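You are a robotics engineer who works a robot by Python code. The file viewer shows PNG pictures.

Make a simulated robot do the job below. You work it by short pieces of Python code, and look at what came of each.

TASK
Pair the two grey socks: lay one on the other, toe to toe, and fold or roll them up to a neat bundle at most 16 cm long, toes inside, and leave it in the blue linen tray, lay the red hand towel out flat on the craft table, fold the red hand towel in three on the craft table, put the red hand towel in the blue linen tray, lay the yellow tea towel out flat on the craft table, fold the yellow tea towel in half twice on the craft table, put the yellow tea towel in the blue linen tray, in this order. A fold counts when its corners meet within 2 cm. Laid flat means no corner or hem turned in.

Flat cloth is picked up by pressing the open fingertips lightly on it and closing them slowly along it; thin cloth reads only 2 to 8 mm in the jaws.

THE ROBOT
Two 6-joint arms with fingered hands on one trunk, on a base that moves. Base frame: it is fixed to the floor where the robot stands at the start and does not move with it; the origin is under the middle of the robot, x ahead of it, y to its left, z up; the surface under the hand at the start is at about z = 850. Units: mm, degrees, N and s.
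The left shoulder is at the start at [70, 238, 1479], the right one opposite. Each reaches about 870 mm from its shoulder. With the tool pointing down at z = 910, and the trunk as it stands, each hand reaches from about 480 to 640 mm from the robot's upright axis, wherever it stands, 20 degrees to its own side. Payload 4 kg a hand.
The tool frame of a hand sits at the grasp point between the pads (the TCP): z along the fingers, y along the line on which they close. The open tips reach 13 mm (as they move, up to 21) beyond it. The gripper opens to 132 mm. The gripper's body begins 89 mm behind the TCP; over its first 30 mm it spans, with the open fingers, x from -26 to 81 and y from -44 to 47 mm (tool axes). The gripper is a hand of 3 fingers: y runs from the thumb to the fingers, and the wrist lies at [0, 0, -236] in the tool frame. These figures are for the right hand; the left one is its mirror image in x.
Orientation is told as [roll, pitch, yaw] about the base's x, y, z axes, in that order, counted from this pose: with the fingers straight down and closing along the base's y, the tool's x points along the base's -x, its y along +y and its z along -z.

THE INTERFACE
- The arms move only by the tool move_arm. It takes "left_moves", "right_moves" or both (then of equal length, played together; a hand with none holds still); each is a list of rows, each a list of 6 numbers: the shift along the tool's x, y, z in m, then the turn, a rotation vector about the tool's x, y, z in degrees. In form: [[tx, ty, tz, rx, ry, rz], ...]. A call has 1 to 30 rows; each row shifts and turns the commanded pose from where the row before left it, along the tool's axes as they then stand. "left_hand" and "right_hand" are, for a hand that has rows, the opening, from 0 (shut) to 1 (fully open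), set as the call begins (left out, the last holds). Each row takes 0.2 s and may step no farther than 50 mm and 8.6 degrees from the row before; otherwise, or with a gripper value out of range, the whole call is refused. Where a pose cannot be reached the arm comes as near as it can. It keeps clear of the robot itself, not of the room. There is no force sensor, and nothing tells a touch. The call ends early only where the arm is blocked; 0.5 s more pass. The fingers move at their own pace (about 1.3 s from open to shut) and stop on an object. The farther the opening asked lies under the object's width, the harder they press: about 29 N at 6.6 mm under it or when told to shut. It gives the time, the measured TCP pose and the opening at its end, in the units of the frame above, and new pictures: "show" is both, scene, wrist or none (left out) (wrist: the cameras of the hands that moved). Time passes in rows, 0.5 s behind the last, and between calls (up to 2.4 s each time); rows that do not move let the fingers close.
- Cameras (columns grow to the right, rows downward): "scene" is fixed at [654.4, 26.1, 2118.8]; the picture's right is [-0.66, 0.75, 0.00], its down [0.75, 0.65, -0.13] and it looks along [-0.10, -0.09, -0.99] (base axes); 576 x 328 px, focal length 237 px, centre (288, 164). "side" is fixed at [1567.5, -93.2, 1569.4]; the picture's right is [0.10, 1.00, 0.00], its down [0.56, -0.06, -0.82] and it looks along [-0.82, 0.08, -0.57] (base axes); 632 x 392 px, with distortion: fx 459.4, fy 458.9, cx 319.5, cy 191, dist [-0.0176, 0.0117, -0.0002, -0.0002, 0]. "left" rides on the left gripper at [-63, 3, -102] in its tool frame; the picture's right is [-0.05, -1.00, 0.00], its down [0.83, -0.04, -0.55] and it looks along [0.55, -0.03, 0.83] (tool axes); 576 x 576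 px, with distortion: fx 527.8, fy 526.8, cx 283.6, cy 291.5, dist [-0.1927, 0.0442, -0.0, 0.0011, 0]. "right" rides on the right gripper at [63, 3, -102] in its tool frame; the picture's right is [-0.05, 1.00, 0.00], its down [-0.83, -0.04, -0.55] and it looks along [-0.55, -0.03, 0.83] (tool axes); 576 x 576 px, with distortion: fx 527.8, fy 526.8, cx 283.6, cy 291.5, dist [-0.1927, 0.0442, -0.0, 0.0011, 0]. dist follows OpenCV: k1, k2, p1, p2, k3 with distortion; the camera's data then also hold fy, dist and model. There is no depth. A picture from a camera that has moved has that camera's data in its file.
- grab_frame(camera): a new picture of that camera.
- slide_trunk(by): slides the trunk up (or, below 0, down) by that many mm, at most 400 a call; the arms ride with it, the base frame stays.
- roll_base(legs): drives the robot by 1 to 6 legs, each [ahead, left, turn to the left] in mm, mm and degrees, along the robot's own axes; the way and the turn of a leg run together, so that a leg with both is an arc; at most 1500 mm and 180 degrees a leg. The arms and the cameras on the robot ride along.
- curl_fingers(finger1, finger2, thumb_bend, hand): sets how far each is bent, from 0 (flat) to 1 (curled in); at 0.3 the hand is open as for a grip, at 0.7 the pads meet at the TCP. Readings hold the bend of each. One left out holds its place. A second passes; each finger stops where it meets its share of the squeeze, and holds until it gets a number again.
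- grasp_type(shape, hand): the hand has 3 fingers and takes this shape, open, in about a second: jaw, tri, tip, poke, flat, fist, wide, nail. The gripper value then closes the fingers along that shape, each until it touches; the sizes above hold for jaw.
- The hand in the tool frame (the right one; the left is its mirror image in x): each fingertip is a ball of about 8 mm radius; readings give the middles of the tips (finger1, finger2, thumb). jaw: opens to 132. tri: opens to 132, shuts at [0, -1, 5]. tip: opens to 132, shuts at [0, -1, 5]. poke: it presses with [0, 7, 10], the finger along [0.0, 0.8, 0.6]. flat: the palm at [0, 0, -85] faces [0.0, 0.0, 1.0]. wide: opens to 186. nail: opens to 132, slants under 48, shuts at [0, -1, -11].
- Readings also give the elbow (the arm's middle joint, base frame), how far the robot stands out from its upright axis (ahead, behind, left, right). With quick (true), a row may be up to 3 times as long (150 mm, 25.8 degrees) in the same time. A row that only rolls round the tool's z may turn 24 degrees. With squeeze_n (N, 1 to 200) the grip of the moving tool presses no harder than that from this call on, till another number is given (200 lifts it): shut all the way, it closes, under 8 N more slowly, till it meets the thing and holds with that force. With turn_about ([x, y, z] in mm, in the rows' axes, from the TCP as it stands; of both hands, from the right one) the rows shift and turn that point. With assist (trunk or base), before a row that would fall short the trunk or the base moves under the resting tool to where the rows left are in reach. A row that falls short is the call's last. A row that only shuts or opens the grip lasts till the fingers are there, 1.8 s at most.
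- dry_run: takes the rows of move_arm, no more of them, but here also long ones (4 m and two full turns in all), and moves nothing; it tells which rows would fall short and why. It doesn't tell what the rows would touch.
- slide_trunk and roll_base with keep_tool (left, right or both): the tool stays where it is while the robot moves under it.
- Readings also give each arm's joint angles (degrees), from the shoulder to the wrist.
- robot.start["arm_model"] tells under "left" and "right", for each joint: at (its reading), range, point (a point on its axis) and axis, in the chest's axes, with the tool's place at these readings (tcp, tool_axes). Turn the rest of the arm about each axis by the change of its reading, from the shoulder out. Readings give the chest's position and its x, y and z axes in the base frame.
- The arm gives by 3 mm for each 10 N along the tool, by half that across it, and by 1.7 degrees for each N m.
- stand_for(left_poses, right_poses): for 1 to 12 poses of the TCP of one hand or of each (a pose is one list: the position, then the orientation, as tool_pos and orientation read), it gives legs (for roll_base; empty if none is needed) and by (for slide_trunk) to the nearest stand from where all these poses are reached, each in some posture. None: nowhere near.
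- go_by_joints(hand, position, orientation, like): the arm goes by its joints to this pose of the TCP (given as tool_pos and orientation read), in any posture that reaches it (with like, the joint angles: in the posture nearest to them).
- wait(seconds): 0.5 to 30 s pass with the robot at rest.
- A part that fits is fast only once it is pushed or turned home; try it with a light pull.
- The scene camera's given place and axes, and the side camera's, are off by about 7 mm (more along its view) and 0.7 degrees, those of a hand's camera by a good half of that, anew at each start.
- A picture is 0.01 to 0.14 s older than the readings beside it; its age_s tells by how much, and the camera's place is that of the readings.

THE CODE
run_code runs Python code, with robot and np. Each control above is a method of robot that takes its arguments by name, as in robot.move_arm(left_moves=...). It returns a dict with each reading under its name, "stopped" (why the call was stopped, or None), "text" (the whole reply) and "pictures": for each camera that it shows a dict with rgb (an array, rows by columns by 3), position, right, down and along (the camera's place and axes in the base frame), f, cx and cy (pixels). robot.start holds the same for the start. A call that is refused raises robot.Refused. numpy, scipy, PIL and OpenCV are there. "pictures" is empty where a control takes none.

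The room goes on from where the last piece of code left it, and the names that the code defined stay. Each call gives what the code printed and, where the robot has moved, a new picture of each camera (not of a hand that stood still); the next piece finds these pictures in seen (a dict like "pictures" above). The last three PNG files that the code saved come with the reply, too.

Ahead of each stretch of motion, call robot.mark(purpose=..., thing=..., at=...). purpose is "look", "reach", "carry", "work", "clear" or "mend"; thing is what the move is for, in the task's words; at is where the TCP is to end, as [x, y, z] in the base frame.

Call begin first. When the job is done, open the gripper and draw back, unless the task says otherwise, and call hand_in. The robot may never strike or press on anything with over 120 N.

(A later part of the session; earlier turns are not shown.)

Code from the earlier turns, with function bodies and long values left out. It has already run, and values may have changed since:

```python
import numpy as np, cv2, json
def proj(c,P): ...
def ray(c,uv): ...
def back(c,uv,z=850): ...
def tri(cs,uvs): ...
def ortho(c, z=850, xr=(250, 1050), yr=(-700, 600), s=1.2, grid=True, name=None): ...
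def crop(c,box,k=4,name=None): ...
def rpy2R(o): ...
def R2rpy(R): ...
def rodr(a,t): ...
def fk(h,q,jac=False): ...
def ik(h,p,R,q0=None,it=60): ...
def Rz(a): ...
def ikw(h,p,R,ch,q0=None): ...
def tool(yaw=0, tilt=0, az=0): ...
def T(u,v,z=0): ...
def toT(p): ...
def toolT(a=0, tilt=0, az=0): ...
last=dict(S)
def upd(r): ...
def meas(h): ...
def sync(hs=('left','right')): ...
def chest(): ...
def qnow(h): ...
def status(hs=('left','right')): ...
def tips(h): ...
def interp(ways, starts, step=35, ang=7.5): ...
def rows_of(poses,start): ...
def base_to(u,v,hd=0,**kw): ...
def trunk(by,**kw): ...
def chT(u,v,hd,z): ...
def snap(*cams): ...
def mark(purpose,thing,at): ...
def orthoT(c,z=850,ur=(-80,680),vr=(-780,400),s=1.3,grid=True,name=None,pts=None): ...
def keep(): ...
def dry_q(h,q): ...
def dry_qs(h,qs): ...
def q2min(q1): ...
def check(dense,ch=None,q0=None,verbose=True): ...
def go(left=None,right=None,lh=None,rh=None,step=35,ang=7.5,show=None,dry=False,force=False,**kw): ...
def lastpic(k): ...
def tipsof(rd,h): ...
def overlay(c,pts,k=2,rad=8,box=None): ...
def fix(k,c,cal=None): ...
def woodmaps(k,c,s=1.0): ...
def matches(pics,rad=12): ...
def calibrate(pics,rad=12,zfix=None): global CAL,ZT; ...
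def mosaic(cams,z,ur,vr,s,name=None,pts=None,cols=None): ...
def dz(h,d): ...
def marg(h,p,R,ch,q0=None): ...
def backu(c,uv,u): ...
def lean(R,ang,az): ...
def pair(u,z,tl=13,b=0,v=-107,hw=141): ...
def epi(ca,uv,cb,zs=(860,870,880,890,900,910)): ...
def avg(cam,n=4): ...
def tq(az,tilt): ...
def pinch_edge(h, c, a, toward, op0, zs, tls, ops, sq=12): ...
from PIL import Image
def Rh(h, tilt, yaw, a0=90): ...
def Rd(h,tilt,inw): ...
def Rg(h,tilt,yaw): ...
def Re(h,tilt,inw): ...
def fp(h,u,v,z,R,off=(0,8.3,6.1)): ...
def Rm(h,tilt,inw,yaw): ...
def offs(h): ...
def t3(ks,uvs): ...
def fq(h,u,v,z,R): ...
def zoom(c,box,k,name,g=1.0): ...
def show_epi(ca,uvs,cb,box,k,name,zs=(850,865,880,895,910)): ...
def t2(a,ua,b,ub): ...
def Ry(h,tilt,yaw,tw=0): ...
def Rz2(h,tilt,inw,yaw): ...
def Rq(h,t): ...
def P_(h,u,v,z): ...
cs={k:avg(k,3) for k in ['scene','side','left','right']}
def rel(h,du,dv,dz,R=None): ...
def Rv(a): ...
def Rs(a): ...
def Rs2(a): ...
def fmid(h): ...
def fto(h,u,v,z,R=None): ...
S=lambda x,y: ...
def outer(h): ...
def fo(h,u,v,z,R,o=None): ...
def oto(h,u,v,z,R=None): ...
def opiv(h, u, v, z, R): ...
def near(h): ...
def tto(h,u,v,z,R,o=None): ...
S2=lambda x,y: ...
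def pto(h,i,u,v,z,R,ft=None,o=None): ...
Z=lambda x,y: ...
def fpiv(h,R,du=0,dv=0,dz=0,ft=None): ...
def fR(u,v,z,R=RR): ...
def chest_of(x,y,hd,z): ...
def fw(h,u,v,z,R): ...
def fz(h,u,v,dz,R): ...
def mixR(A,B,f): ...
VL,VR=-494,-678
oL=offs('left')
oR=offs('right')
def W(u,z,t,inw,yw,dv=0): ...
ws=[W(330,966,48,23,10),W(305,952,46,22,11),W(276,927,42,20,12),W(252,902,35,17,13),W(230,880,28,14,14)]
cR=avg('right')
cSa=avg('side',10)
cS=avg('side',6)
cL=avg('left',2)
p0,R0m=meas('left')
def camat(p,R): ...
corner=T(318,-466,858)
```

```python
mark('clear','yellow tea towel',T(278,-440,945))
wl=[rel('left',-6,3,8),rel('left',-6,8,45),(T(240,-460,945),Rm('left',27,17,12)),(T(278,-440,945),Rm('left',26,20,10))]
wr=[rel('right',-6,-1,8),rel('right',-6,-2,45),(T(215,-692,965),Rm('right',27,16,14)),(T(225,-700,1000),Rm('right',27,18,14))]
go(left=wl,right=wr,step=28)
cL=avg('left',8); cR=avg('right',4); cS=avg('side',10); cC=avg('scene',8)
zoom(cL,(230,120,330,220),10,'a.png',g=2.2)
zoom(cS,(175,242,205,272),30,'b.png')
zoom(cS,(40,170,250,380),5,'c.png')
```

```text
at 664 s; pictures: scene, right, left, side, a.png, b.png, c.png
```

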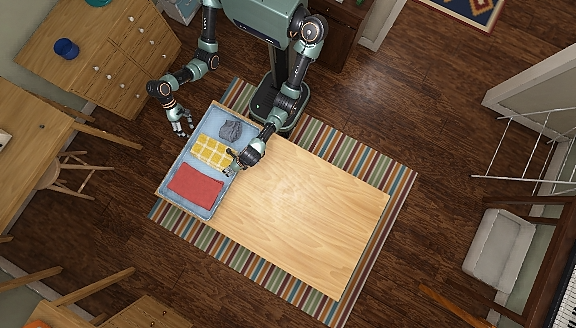

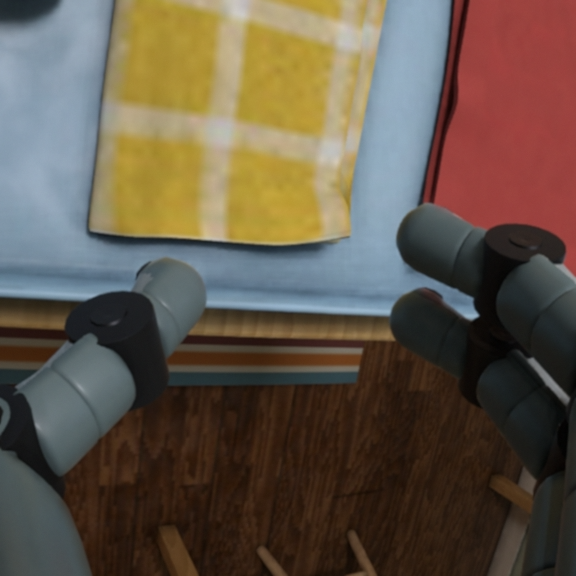

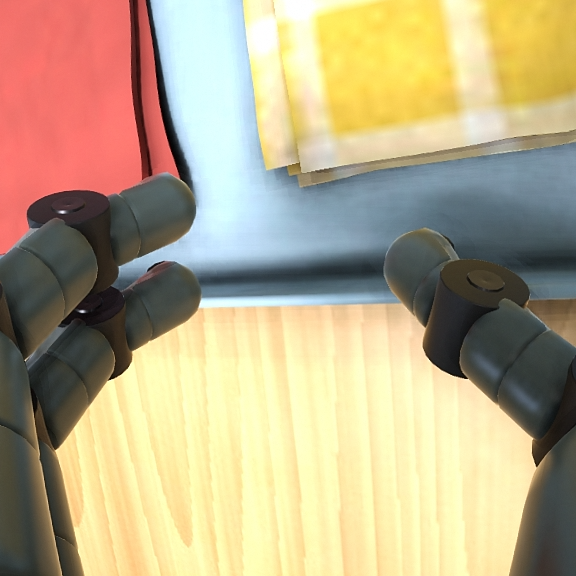

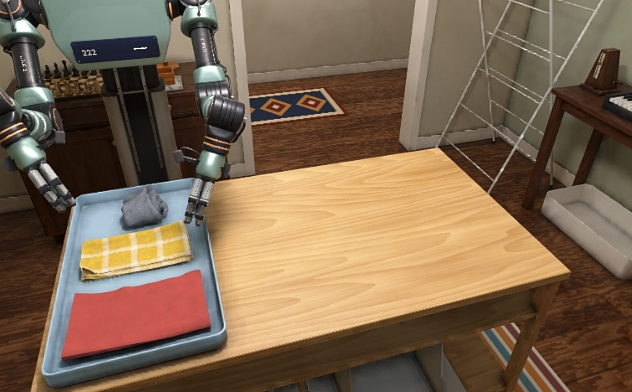

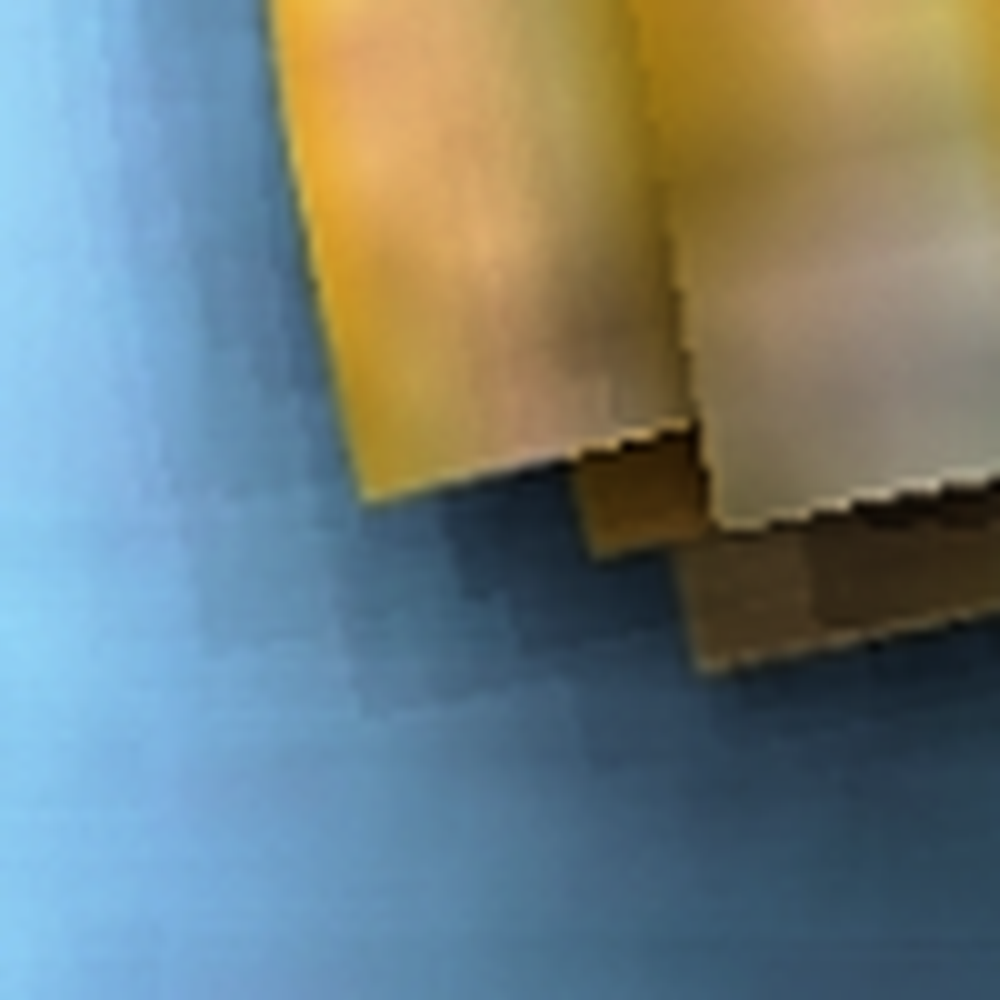

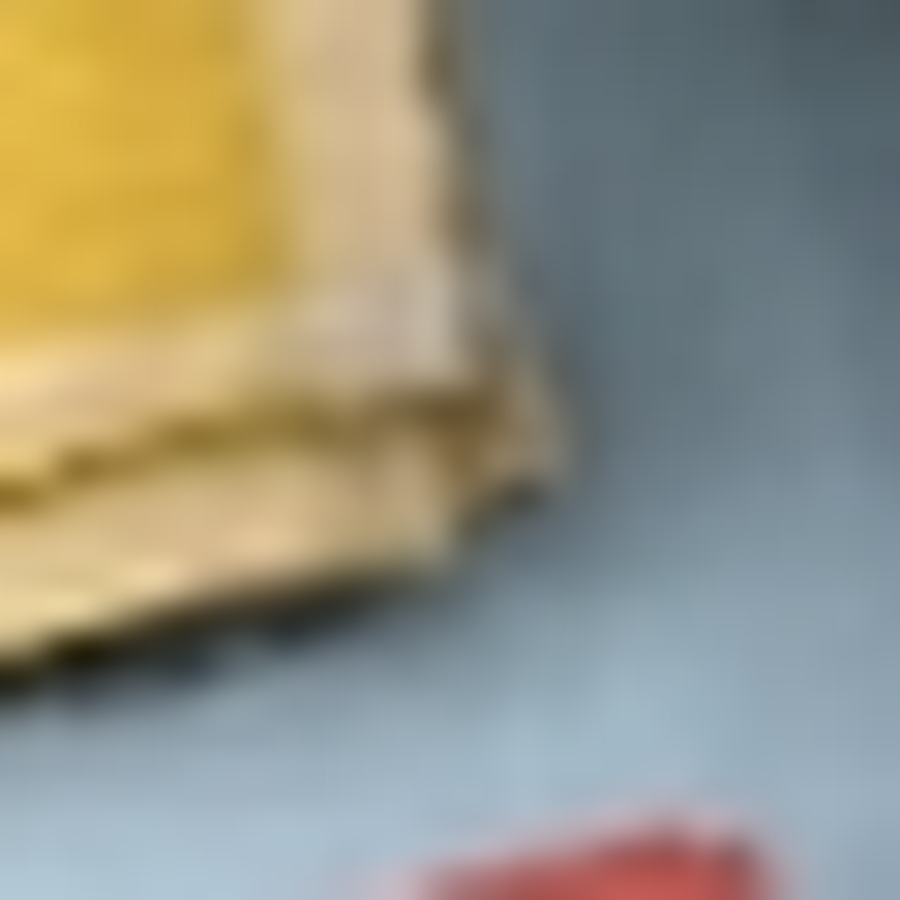

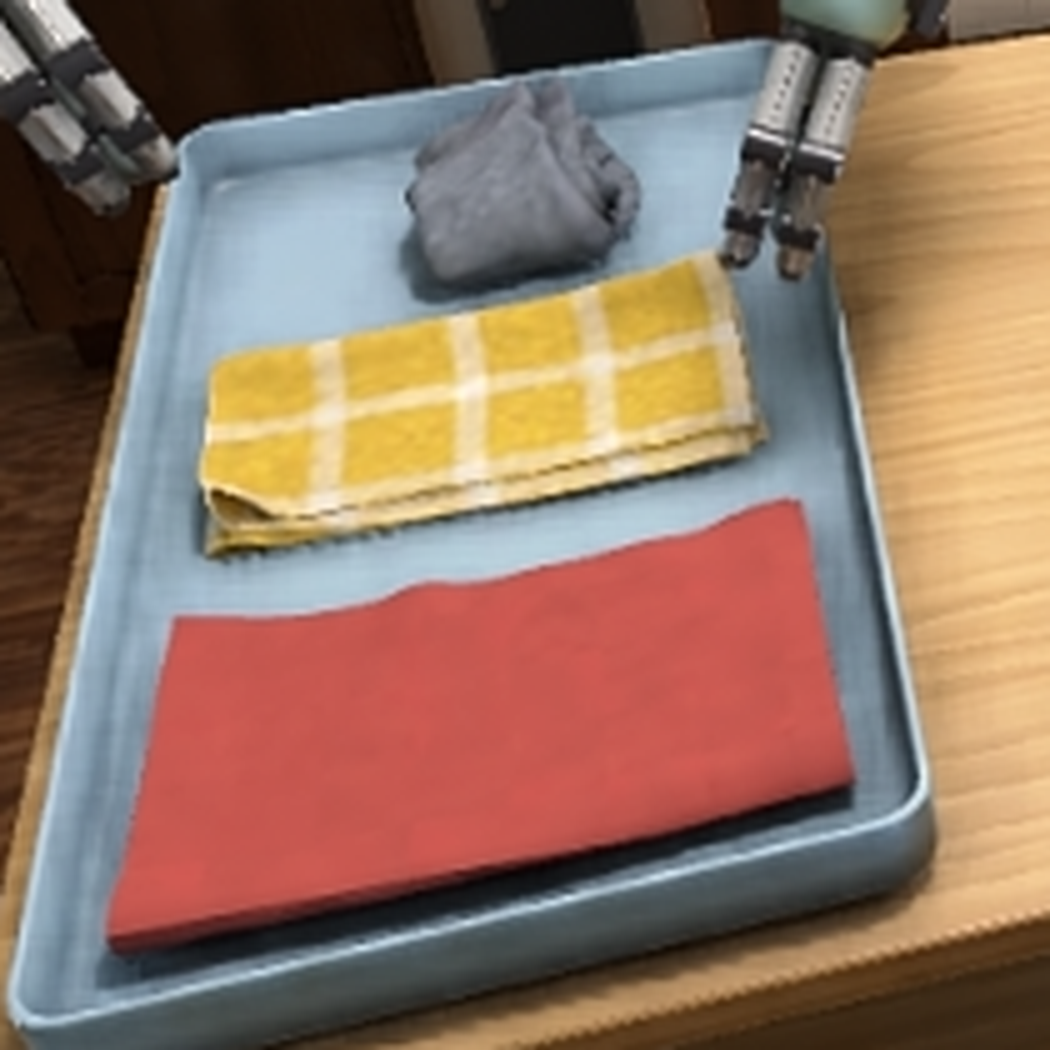

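```python
cs['left']=cL; cs['side']=cS
px={'T1':(265.7,170.0),'T2':(288.8,175.5),'L1':(301.7,172.8),'L2':(299.3,187.2)}
sp={'T1':(189.5,260.3),'L1':(190.5,254.7),'L2':(193.7,257.5)}
P={k:t3(['left','side'],[px[k],sp[k]])[0] for k in sp}; print(P)
import itertools
print({a+b:round(float(np.linalg.norm(P[a]-P[b])),1) for a,b in itertools.combinations(P,2)})
for zs in ({'L2':855,'T2':857,'T1':858.5,'L1':860.5},{'L2':855,'T2':857,'T1':856,'L1':861}):
    Q={k:toT(back(cL,np.array([px[k]]),zs[k])[0]) for k in px}
    print({a+b:round(float(np.linalg.norm(Q[a]-Q[b])),1) for a,b in itertools.combinations(Q,2)})
mosaic([cS,cC],860,(0,600),(-770,-390),1.4,name='a.png')
zoom(cL,(90,0,230,200),5,'b.png')
zoom(cS,(60,235,130,295),14,'c.png')
```

```text
{'T1': array([ 323.8, -468.6,  858. ]), 'L1': array([ 307.4, -465.2,  859.8]), 'L2': array([ 311.7, -459.6,  853.5])}
{'T1L1': 16.8, 'T1L2': 15.7, 'L1L2': 9.5}
{'T1T2': 10.0, 'T1L1': 16.9, 'T1L2': 15.5, 'T2L1': 8.0, 'T2L2': 6.3, 'L1L2': 8.6}
{'T1T2': 11.2, 'T1L1': 18.9, 'T1L2': 16.2, 'T2L1': 8.4, 'T2L2': 6.3, 'L1L2': 9.0}
at 664 s; pictures: a.png, b.png, c.png
```

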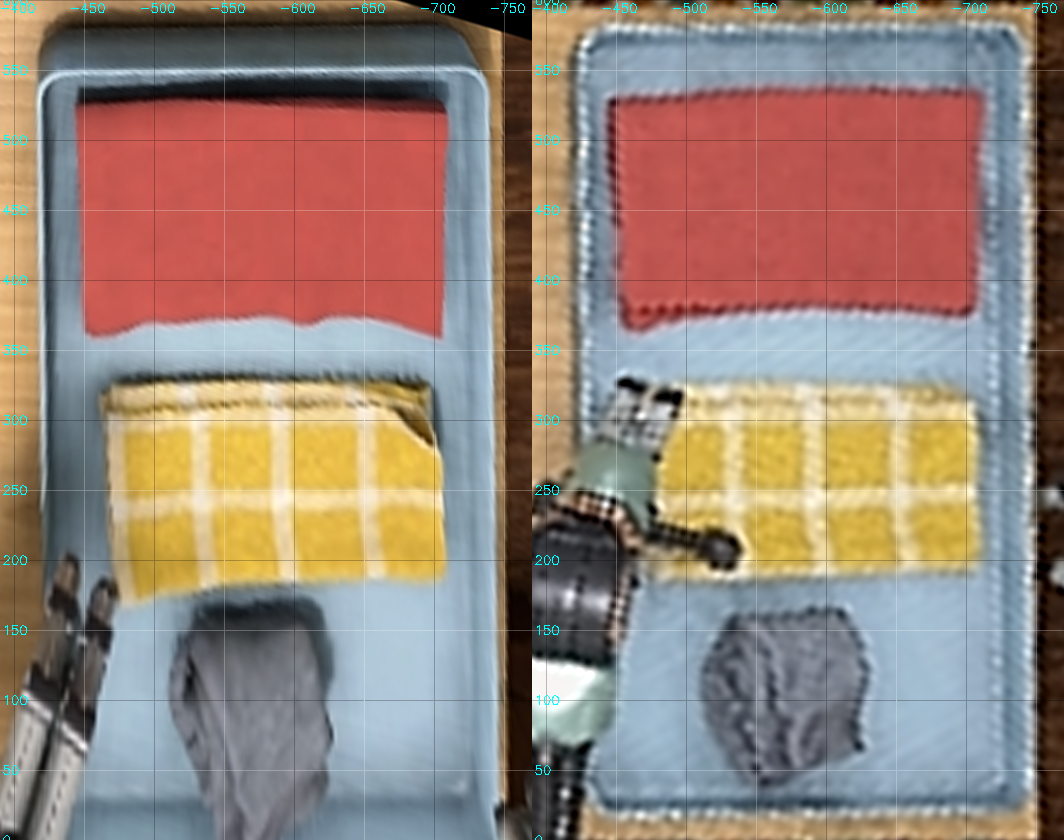

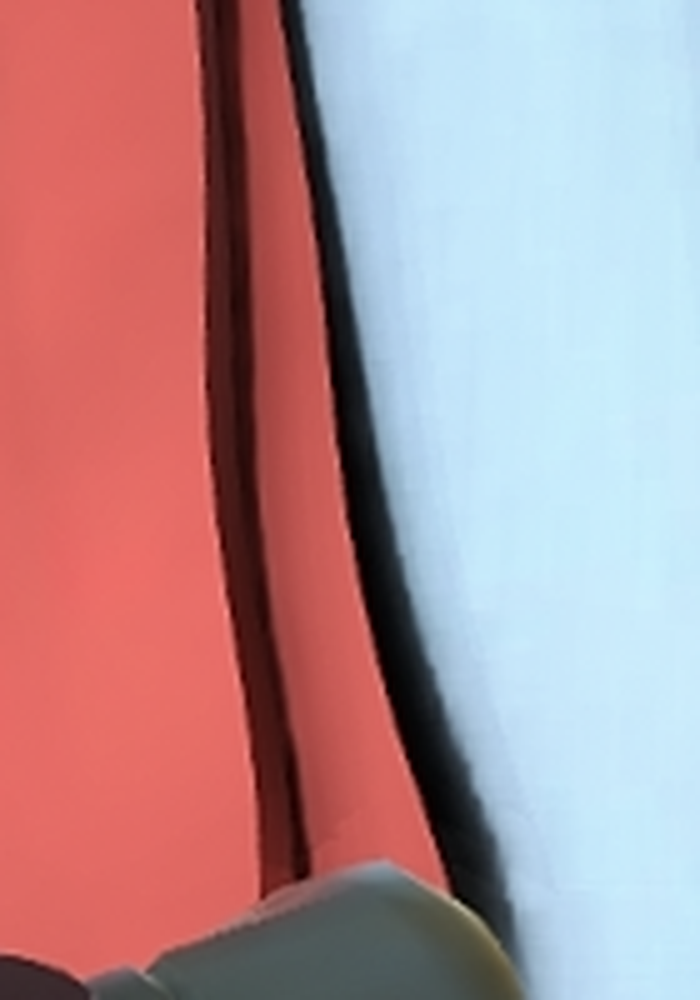

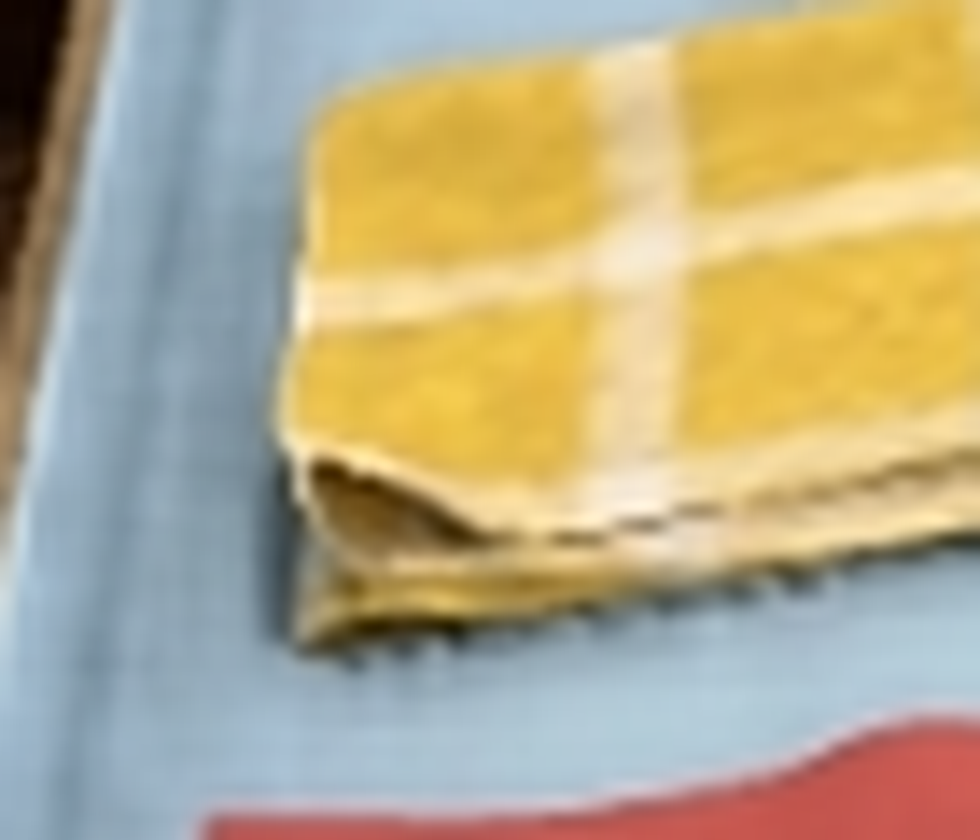

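```python
cs['right']=cR; cs['scene']=cC
zoom(cR,(280,150,380,270),9,'a.png',g=0.8)
print(toT(cR['position']).round(0))
for rp,sp_ in [((349,237),(80.3,266.5)),((349,237),(81,269)),((349,237),(81,281)),((350,205),(94,273))]:
    print(t3(['right','side'],[rp,sp_]))
print([toT(back(cS,np.array([(81,280.5)]),z)[0]).round(0) for z in (856,860)])
```

```text
[ 165. -680. 1103.]
(array([ 311.4, -691.2,  887.8]), [0.4, 0.4])
(array([ 314.4, -691.1,  883.2]), [0.0, 0.0])
(array([ 328.9, -693.5,  862.6]), [1.5, 1.5])
(array([ 319.7, -671.7,  869.8]), [3.4, 3.4])
[array([ 320., -698.,  856.]), array([ 324., -696.,  860.])]
at 664 s; pictures: a.png
```

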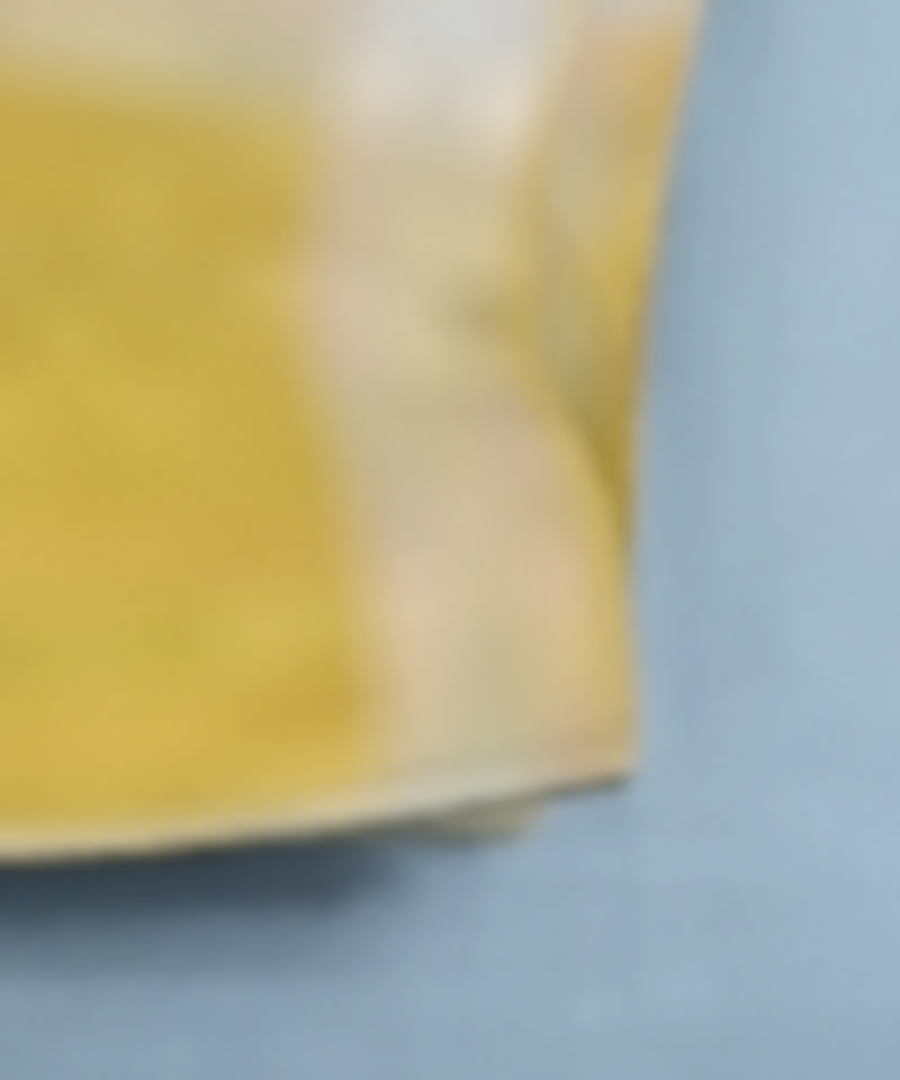

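```python
mark('work','yellow tea towel',T(322,-684,884))
RR=Rm('right',28,12,10); o=offs('right')*[1,1,0]+[0,0,-0.5]; print(o.round(1))
wr=[tto('right',290,-680,925,RR,o),tto('right',298,-679,892,RR,o),tto('right',298,-685,876,RR,o),tto('right',298,-689,867,RR,o)]
go(right=wr,step=[32,18,8,5])
print([toT(x).round(1) for x in tips('right')])
cS=avg('side',6); cL=avg('left',4)
zoom(cS,(60,215,220,305),6,'a.png'); zoom(cL,(230,120,330,220),10,'b.png',g=2.2)
```

```text
[ 0.   0.2 -0.5]
[array([ 347.4, -665.2,  897.2]), array([ 353.7, -688.7,  893.3]), array([ 297.2, -687.4,  867. ])]
at 667 s; pictures: scene, right, side, a.png, b.png
```

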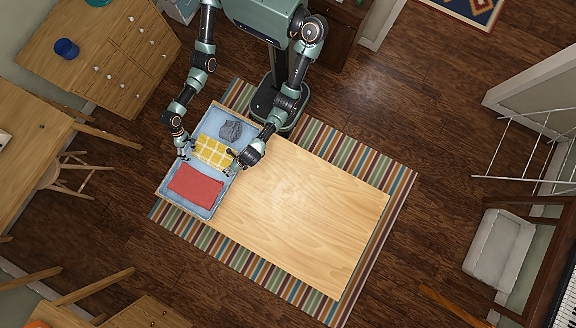

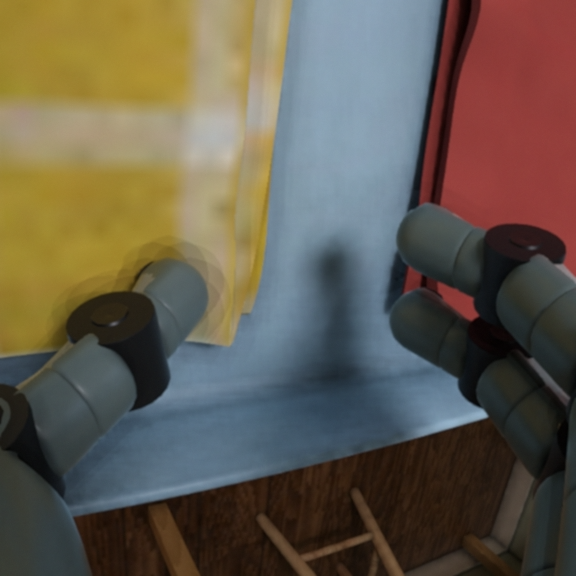

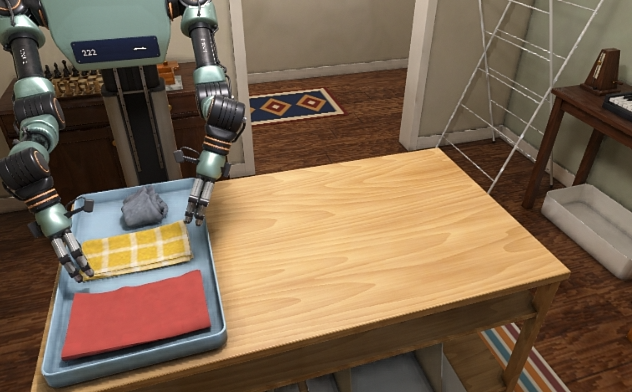

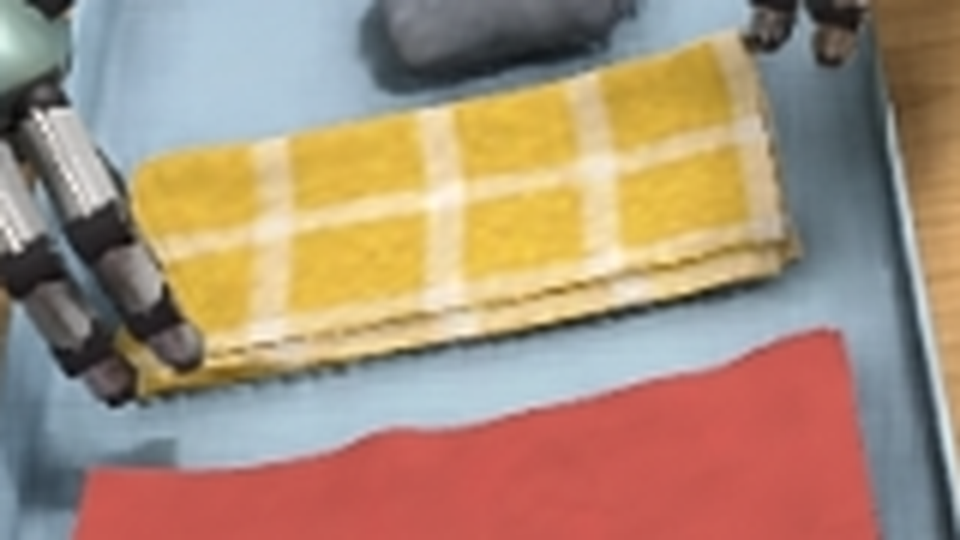

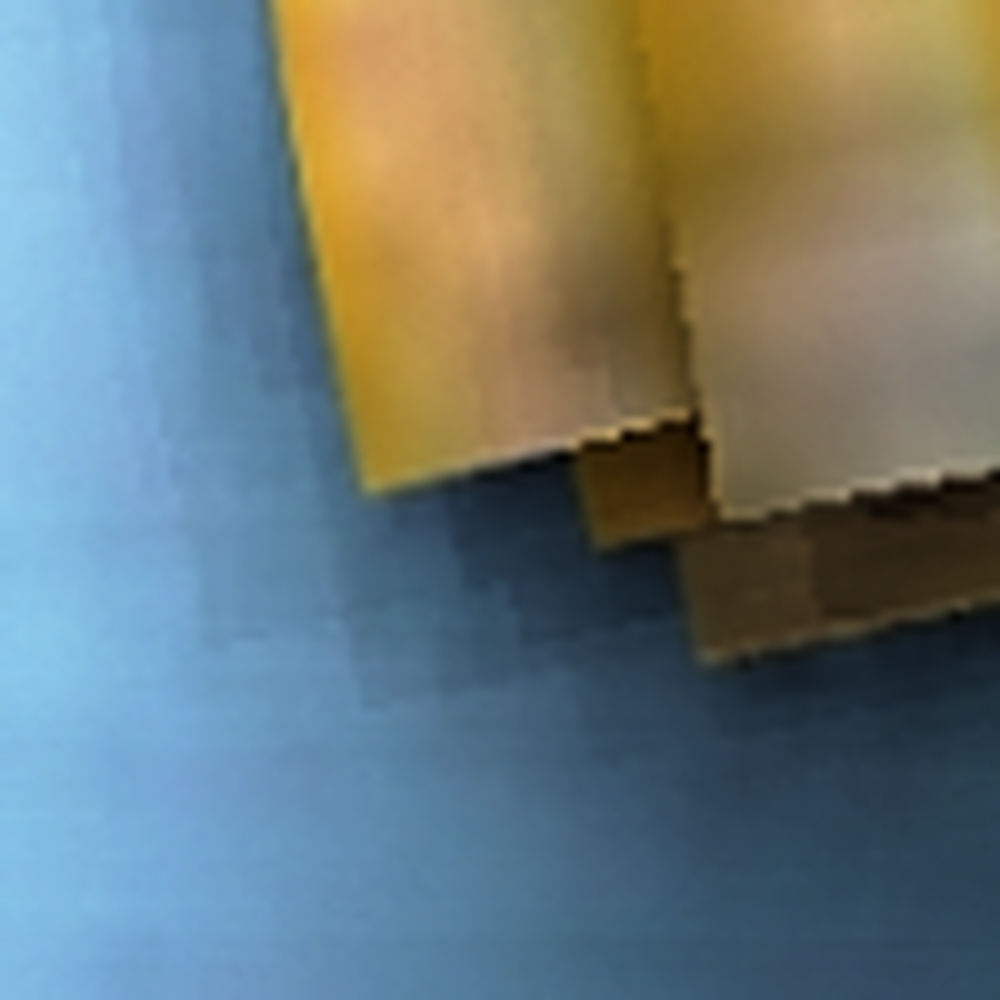

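```python
go(right=[rel('right',0,-6,-0.5),rel('right',0,-8,6),rel('right',-4,-8,40),rel('right',-25,-8,80)],step=[3,7,18,25])
cS=avg('side',10); cL=avg('left',6); cR=avg('right',4)
zoom(cS,(60,215,220,305),6,'a.png'); zoom(cL,(230,120,330,220),10,'b.png',g=2.2); zoom(cS,(60,235,130,295),14,'c.png')
```

```text
at 669 s; pictures: scene, right, side, a.png, b.png, c.png
```

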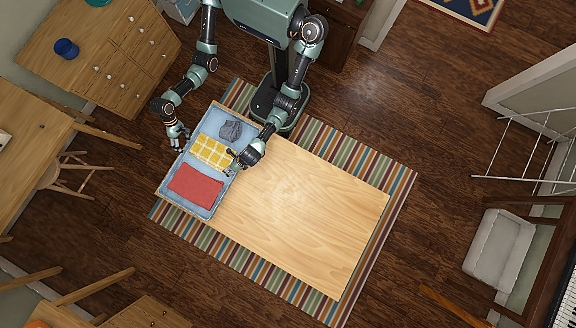

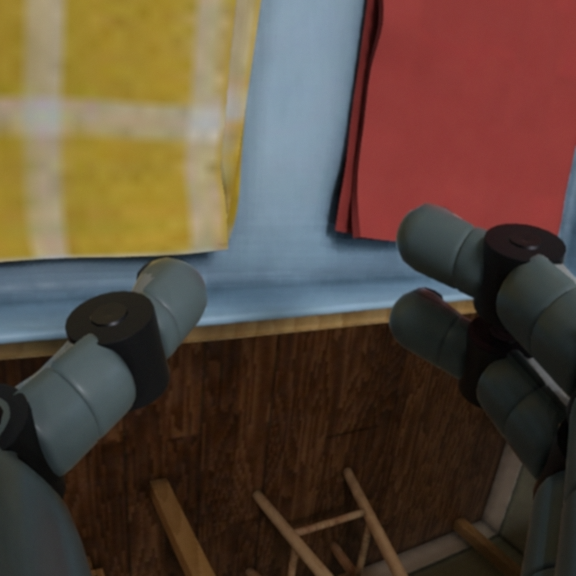

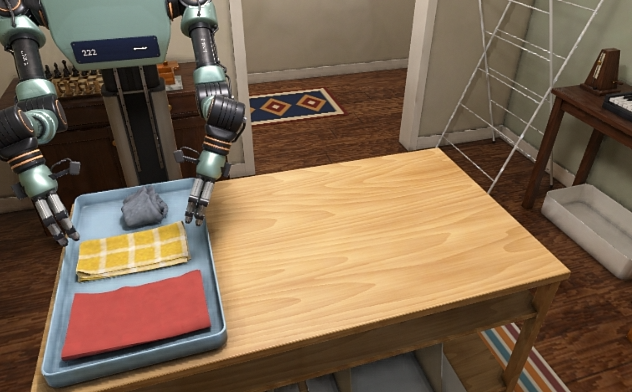

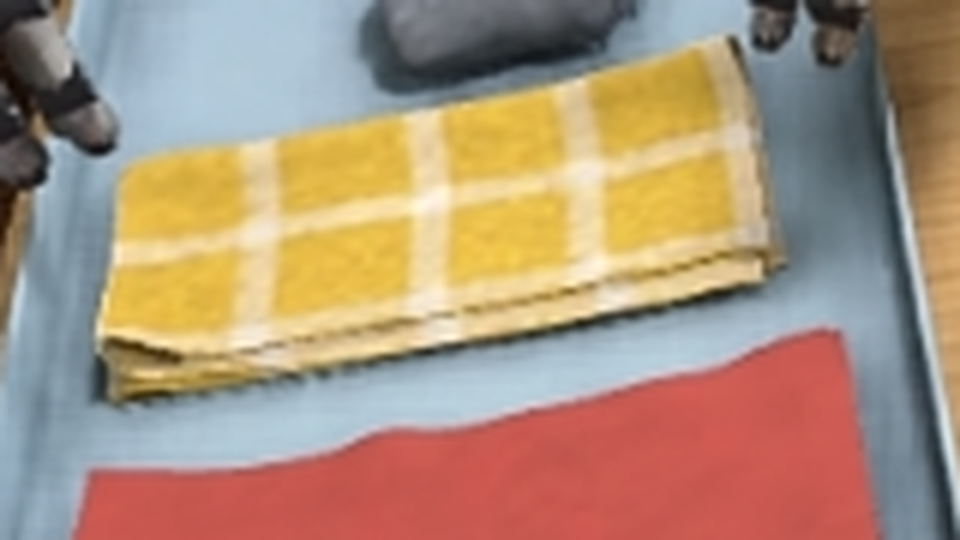

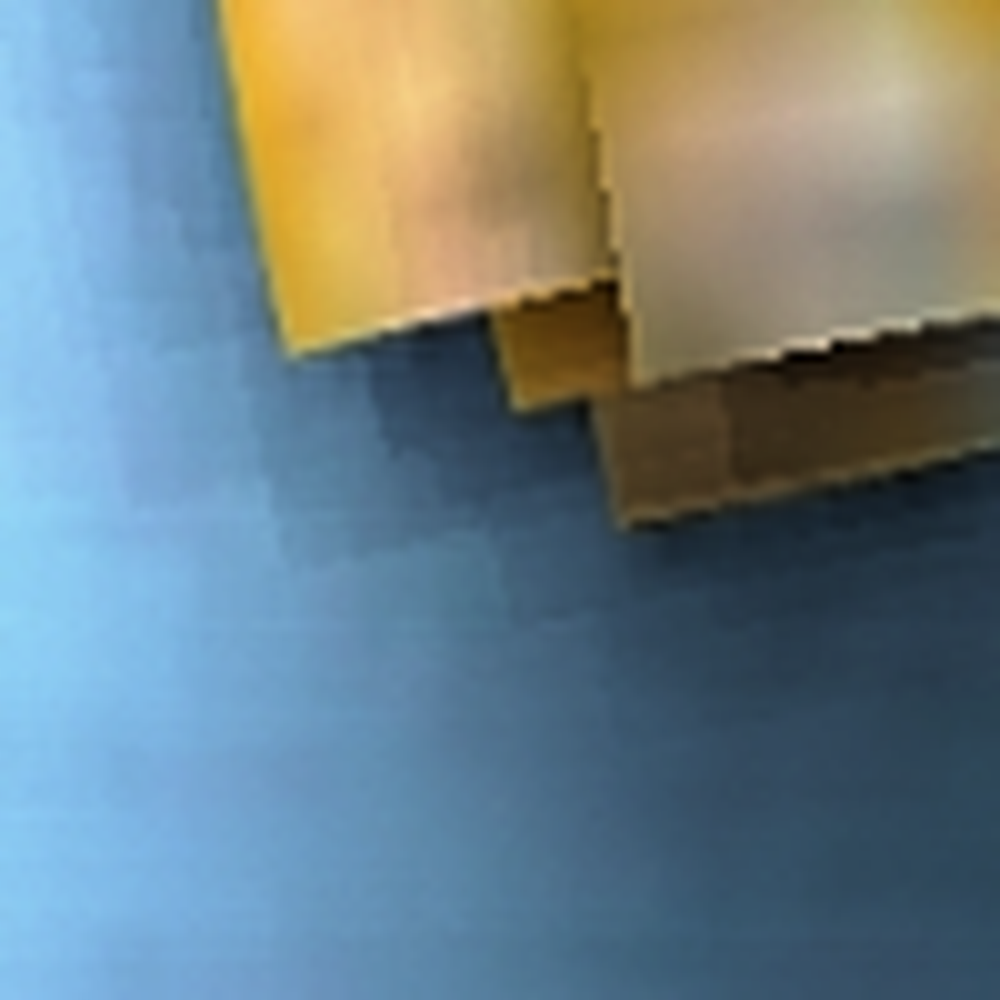

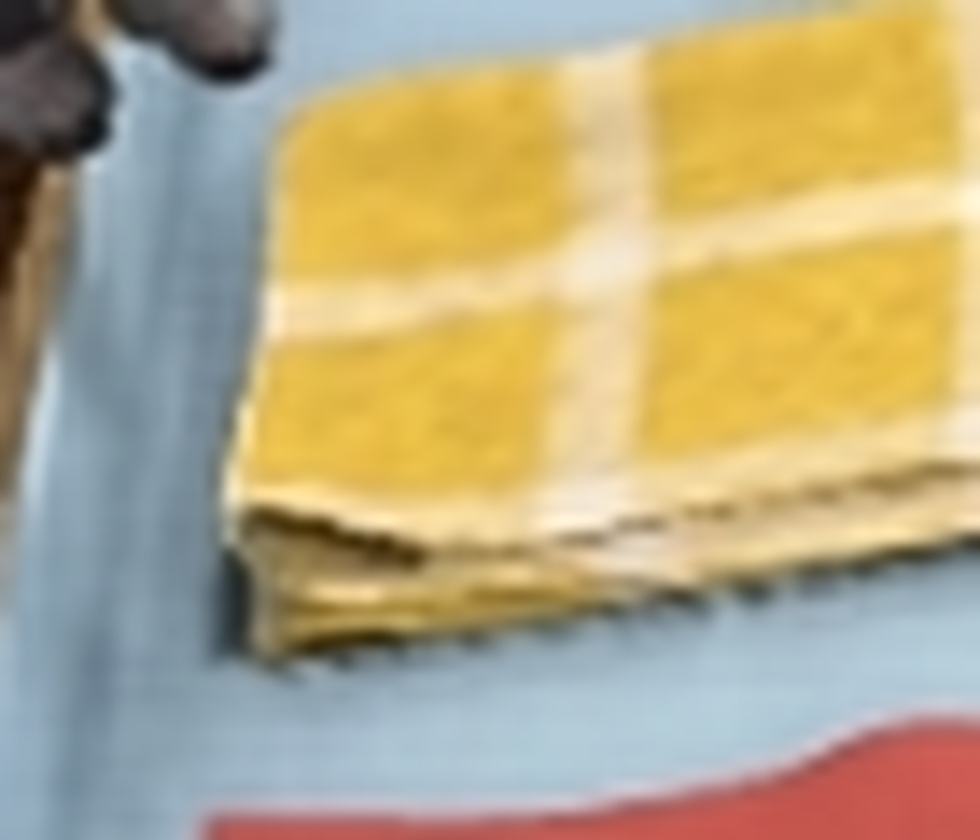

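```python
cs['left']=cL; cs['side']=cS; cs['right']=cR
px={'T1':(258.3,155.3),'T2':(281.1,160.8),'L1':(293.1,158.3),'L2':(291.5,172.7)}
Q={k:toT(back(cL,np.array([px[k]]),z)[0]) for k,z in {'L2':854.5,'T2':856.5,'T1':858,'L1':860}.items()}
print({a+b:round(float(np.linalg.norm(Q[a]-Q[b])),1) for a,b in itertools.combinations(Q,2)})
print('tube end',t3(['right','side'],[(228,248),(76.5,271.5)]))
mark('clear','yellow tea towel',T(190,-400,1080))
wl=[(T(262,-428,1005),Rm('left',27,19,11)),(T(190,-400,1080),Rm('left',32,16,12))]
wr=[(T(280,-712,1015),Rm('right',29,13,11)),(T(190,-775,1080),Rm('right',32,16,12))]
go(left=wl,right=wr,lh=1.0,rh=0.71,step=30)
status()
cS=avg('side',8); cC=avg('scene',8)
zoom(cS,(20,160,250,392),4,'a.png'); mosaic([cC],865,(0,600),(-770,-390),1.6,name='b.png')
Image.fromarray(np.vstack([robot.start['pictures']['scene']['rgb'],cC['rgb']])).resize((1152,1312),Image.LANCZOS).save('c.png') if 'scene' in robot.start.get('pictures',{}) else None
```

```text
{'L2T2': 6.4, 'L2T1': 15.5, 'L2L1': 8.4, 'T2T1': 10.0, 'T2L1': 7.7, 'T1L1': 16.6}
tube end (array([ 314.2, -702. ,  878.7]), [0.8, 0.8])
left T [ 188.1 -397.4 1079.6] meas-cmd [-2.4  2.2 -0.4] rot err 0.2 open 131.3 q [  37.    8.  106.   33. -112.    1.]
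right T [ 188.5 -775.7 1080.9] meas-cmd [-1.3 -1.   0.9] rot err 0.3 open 132.0 q [  36.    9.  107.   34. -112.    2.]
base T [-402. -589.] hd 0.4 chest z 1270.5 t 670.7
at 671 s; pictures: scene, right, left, side, a.png, b.png, c.png
```

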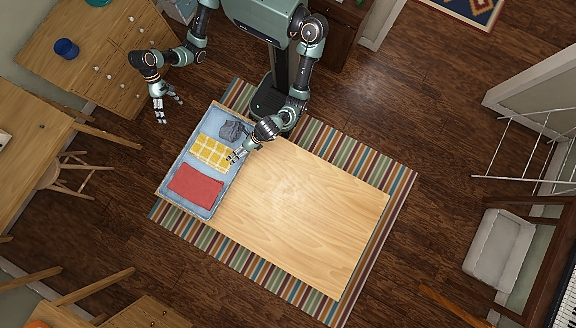

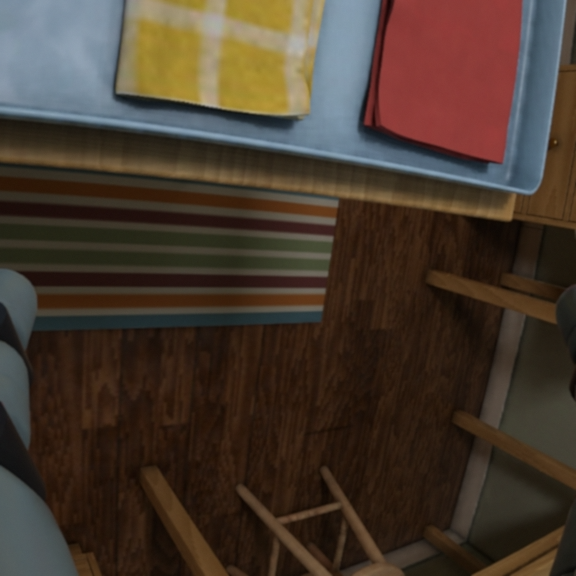

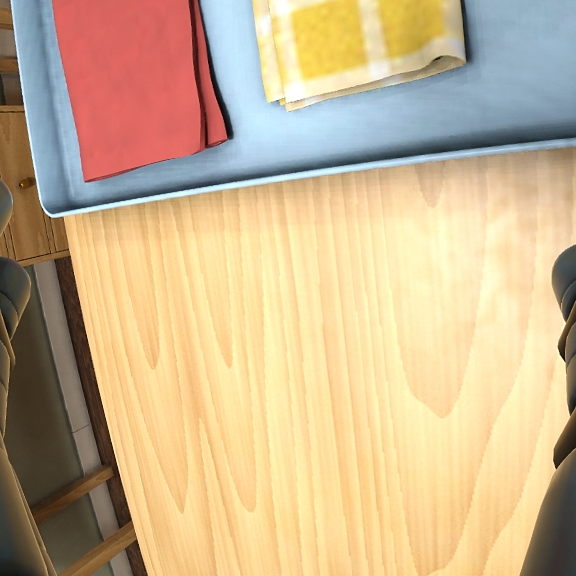

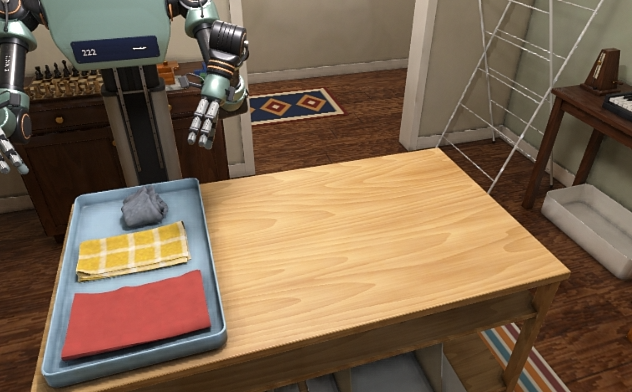

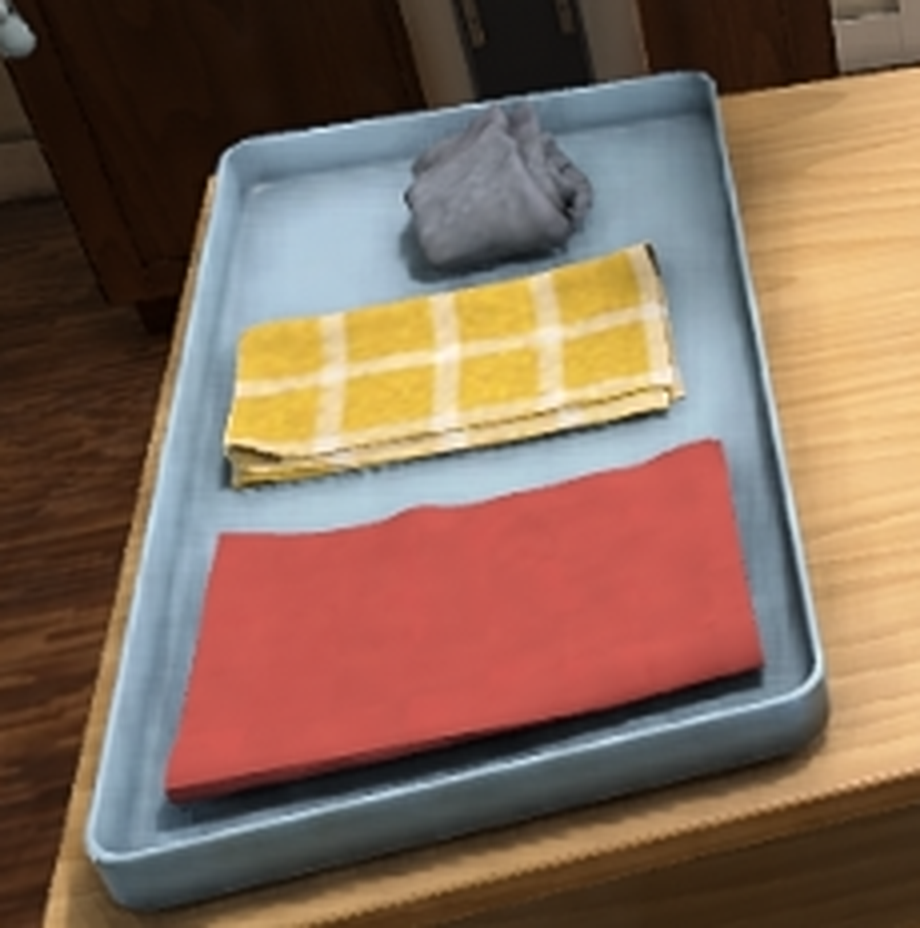

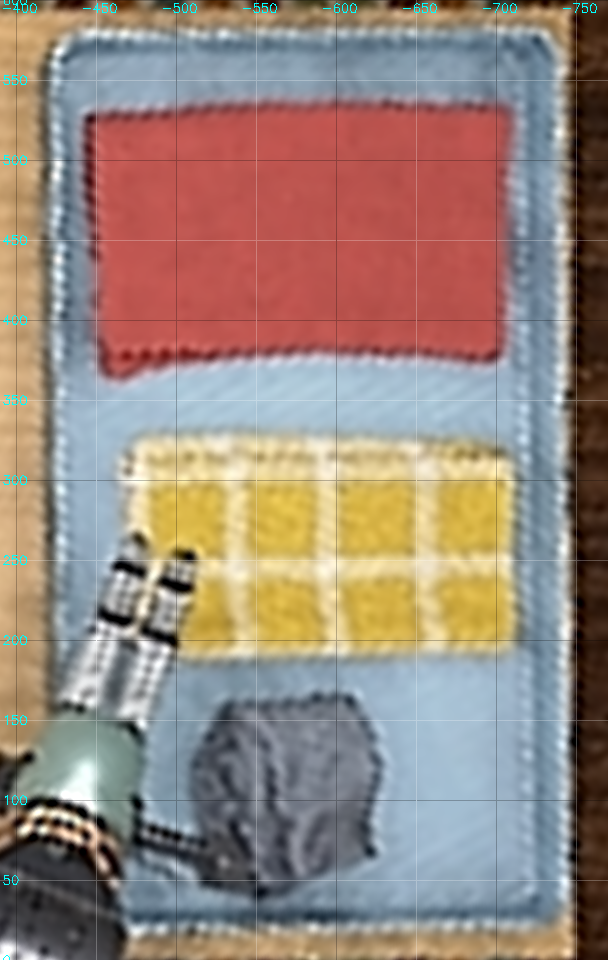

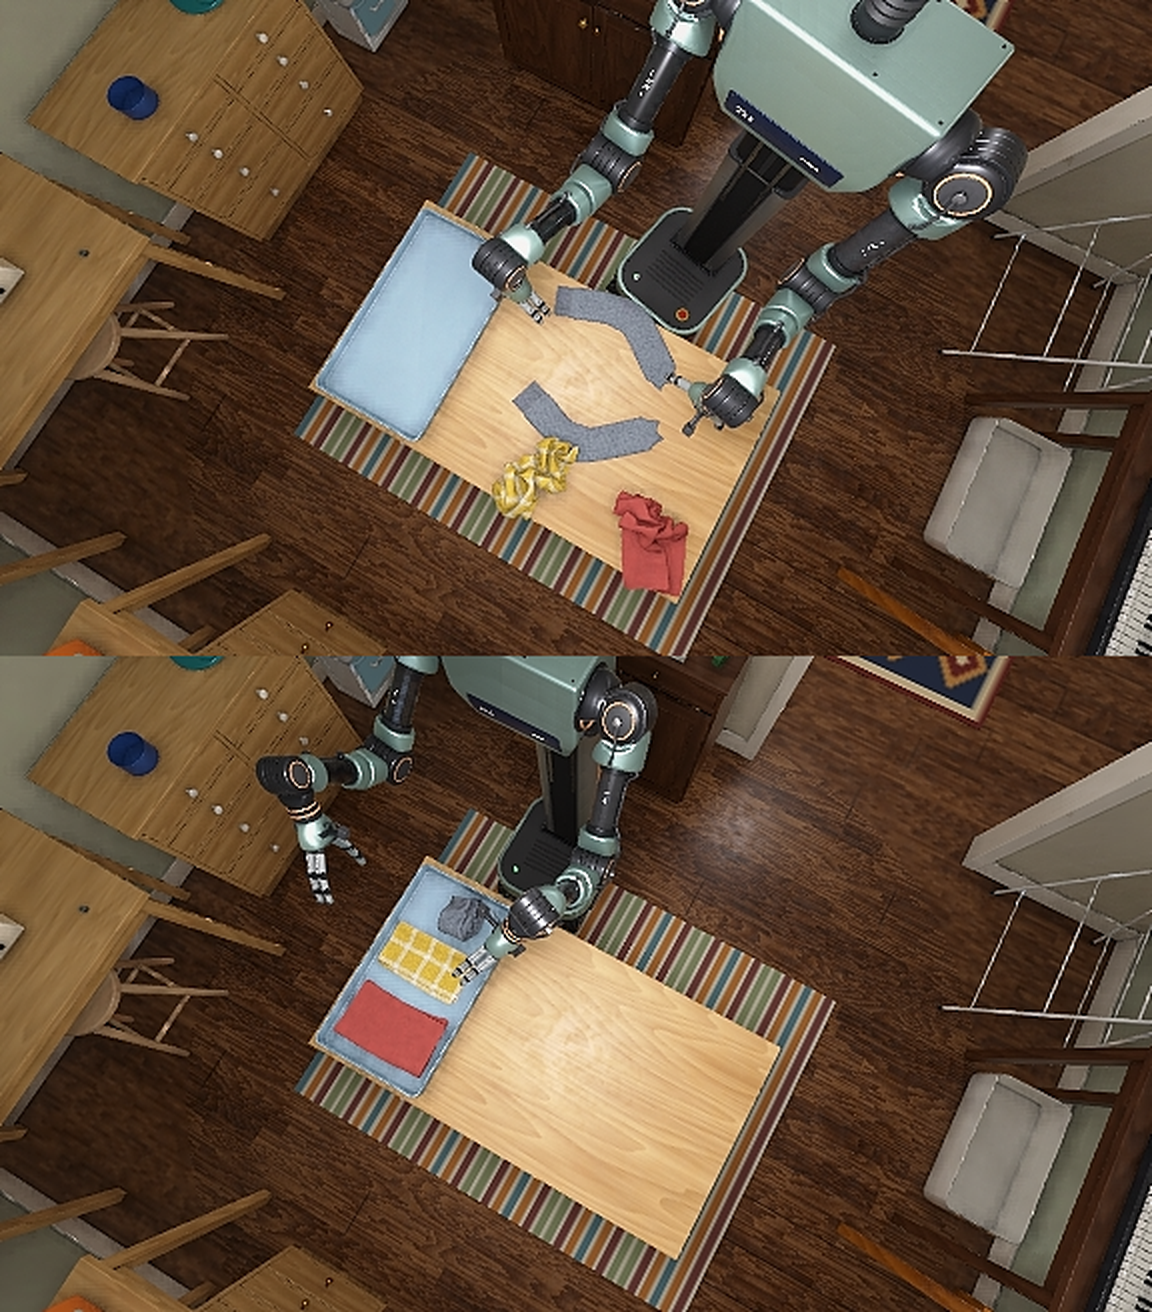

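```python
cL=avg('left',6); cR=avg('right',6)
zoom(cL,(60,90,250,200),6,'a.png'); zoom(cR,(345,85,525,175),6,'b.png',g=0.7); zoom(cS,(180,260,220,290),24,'c.png')
print(toT(cL['position']).round(0),toT(cR['position']).round(0))
```

```text
[ 126. -415. 1179.] [ 119. -750. 1176.]
at 671 s; pictures: a.png, b.png, c.png
```

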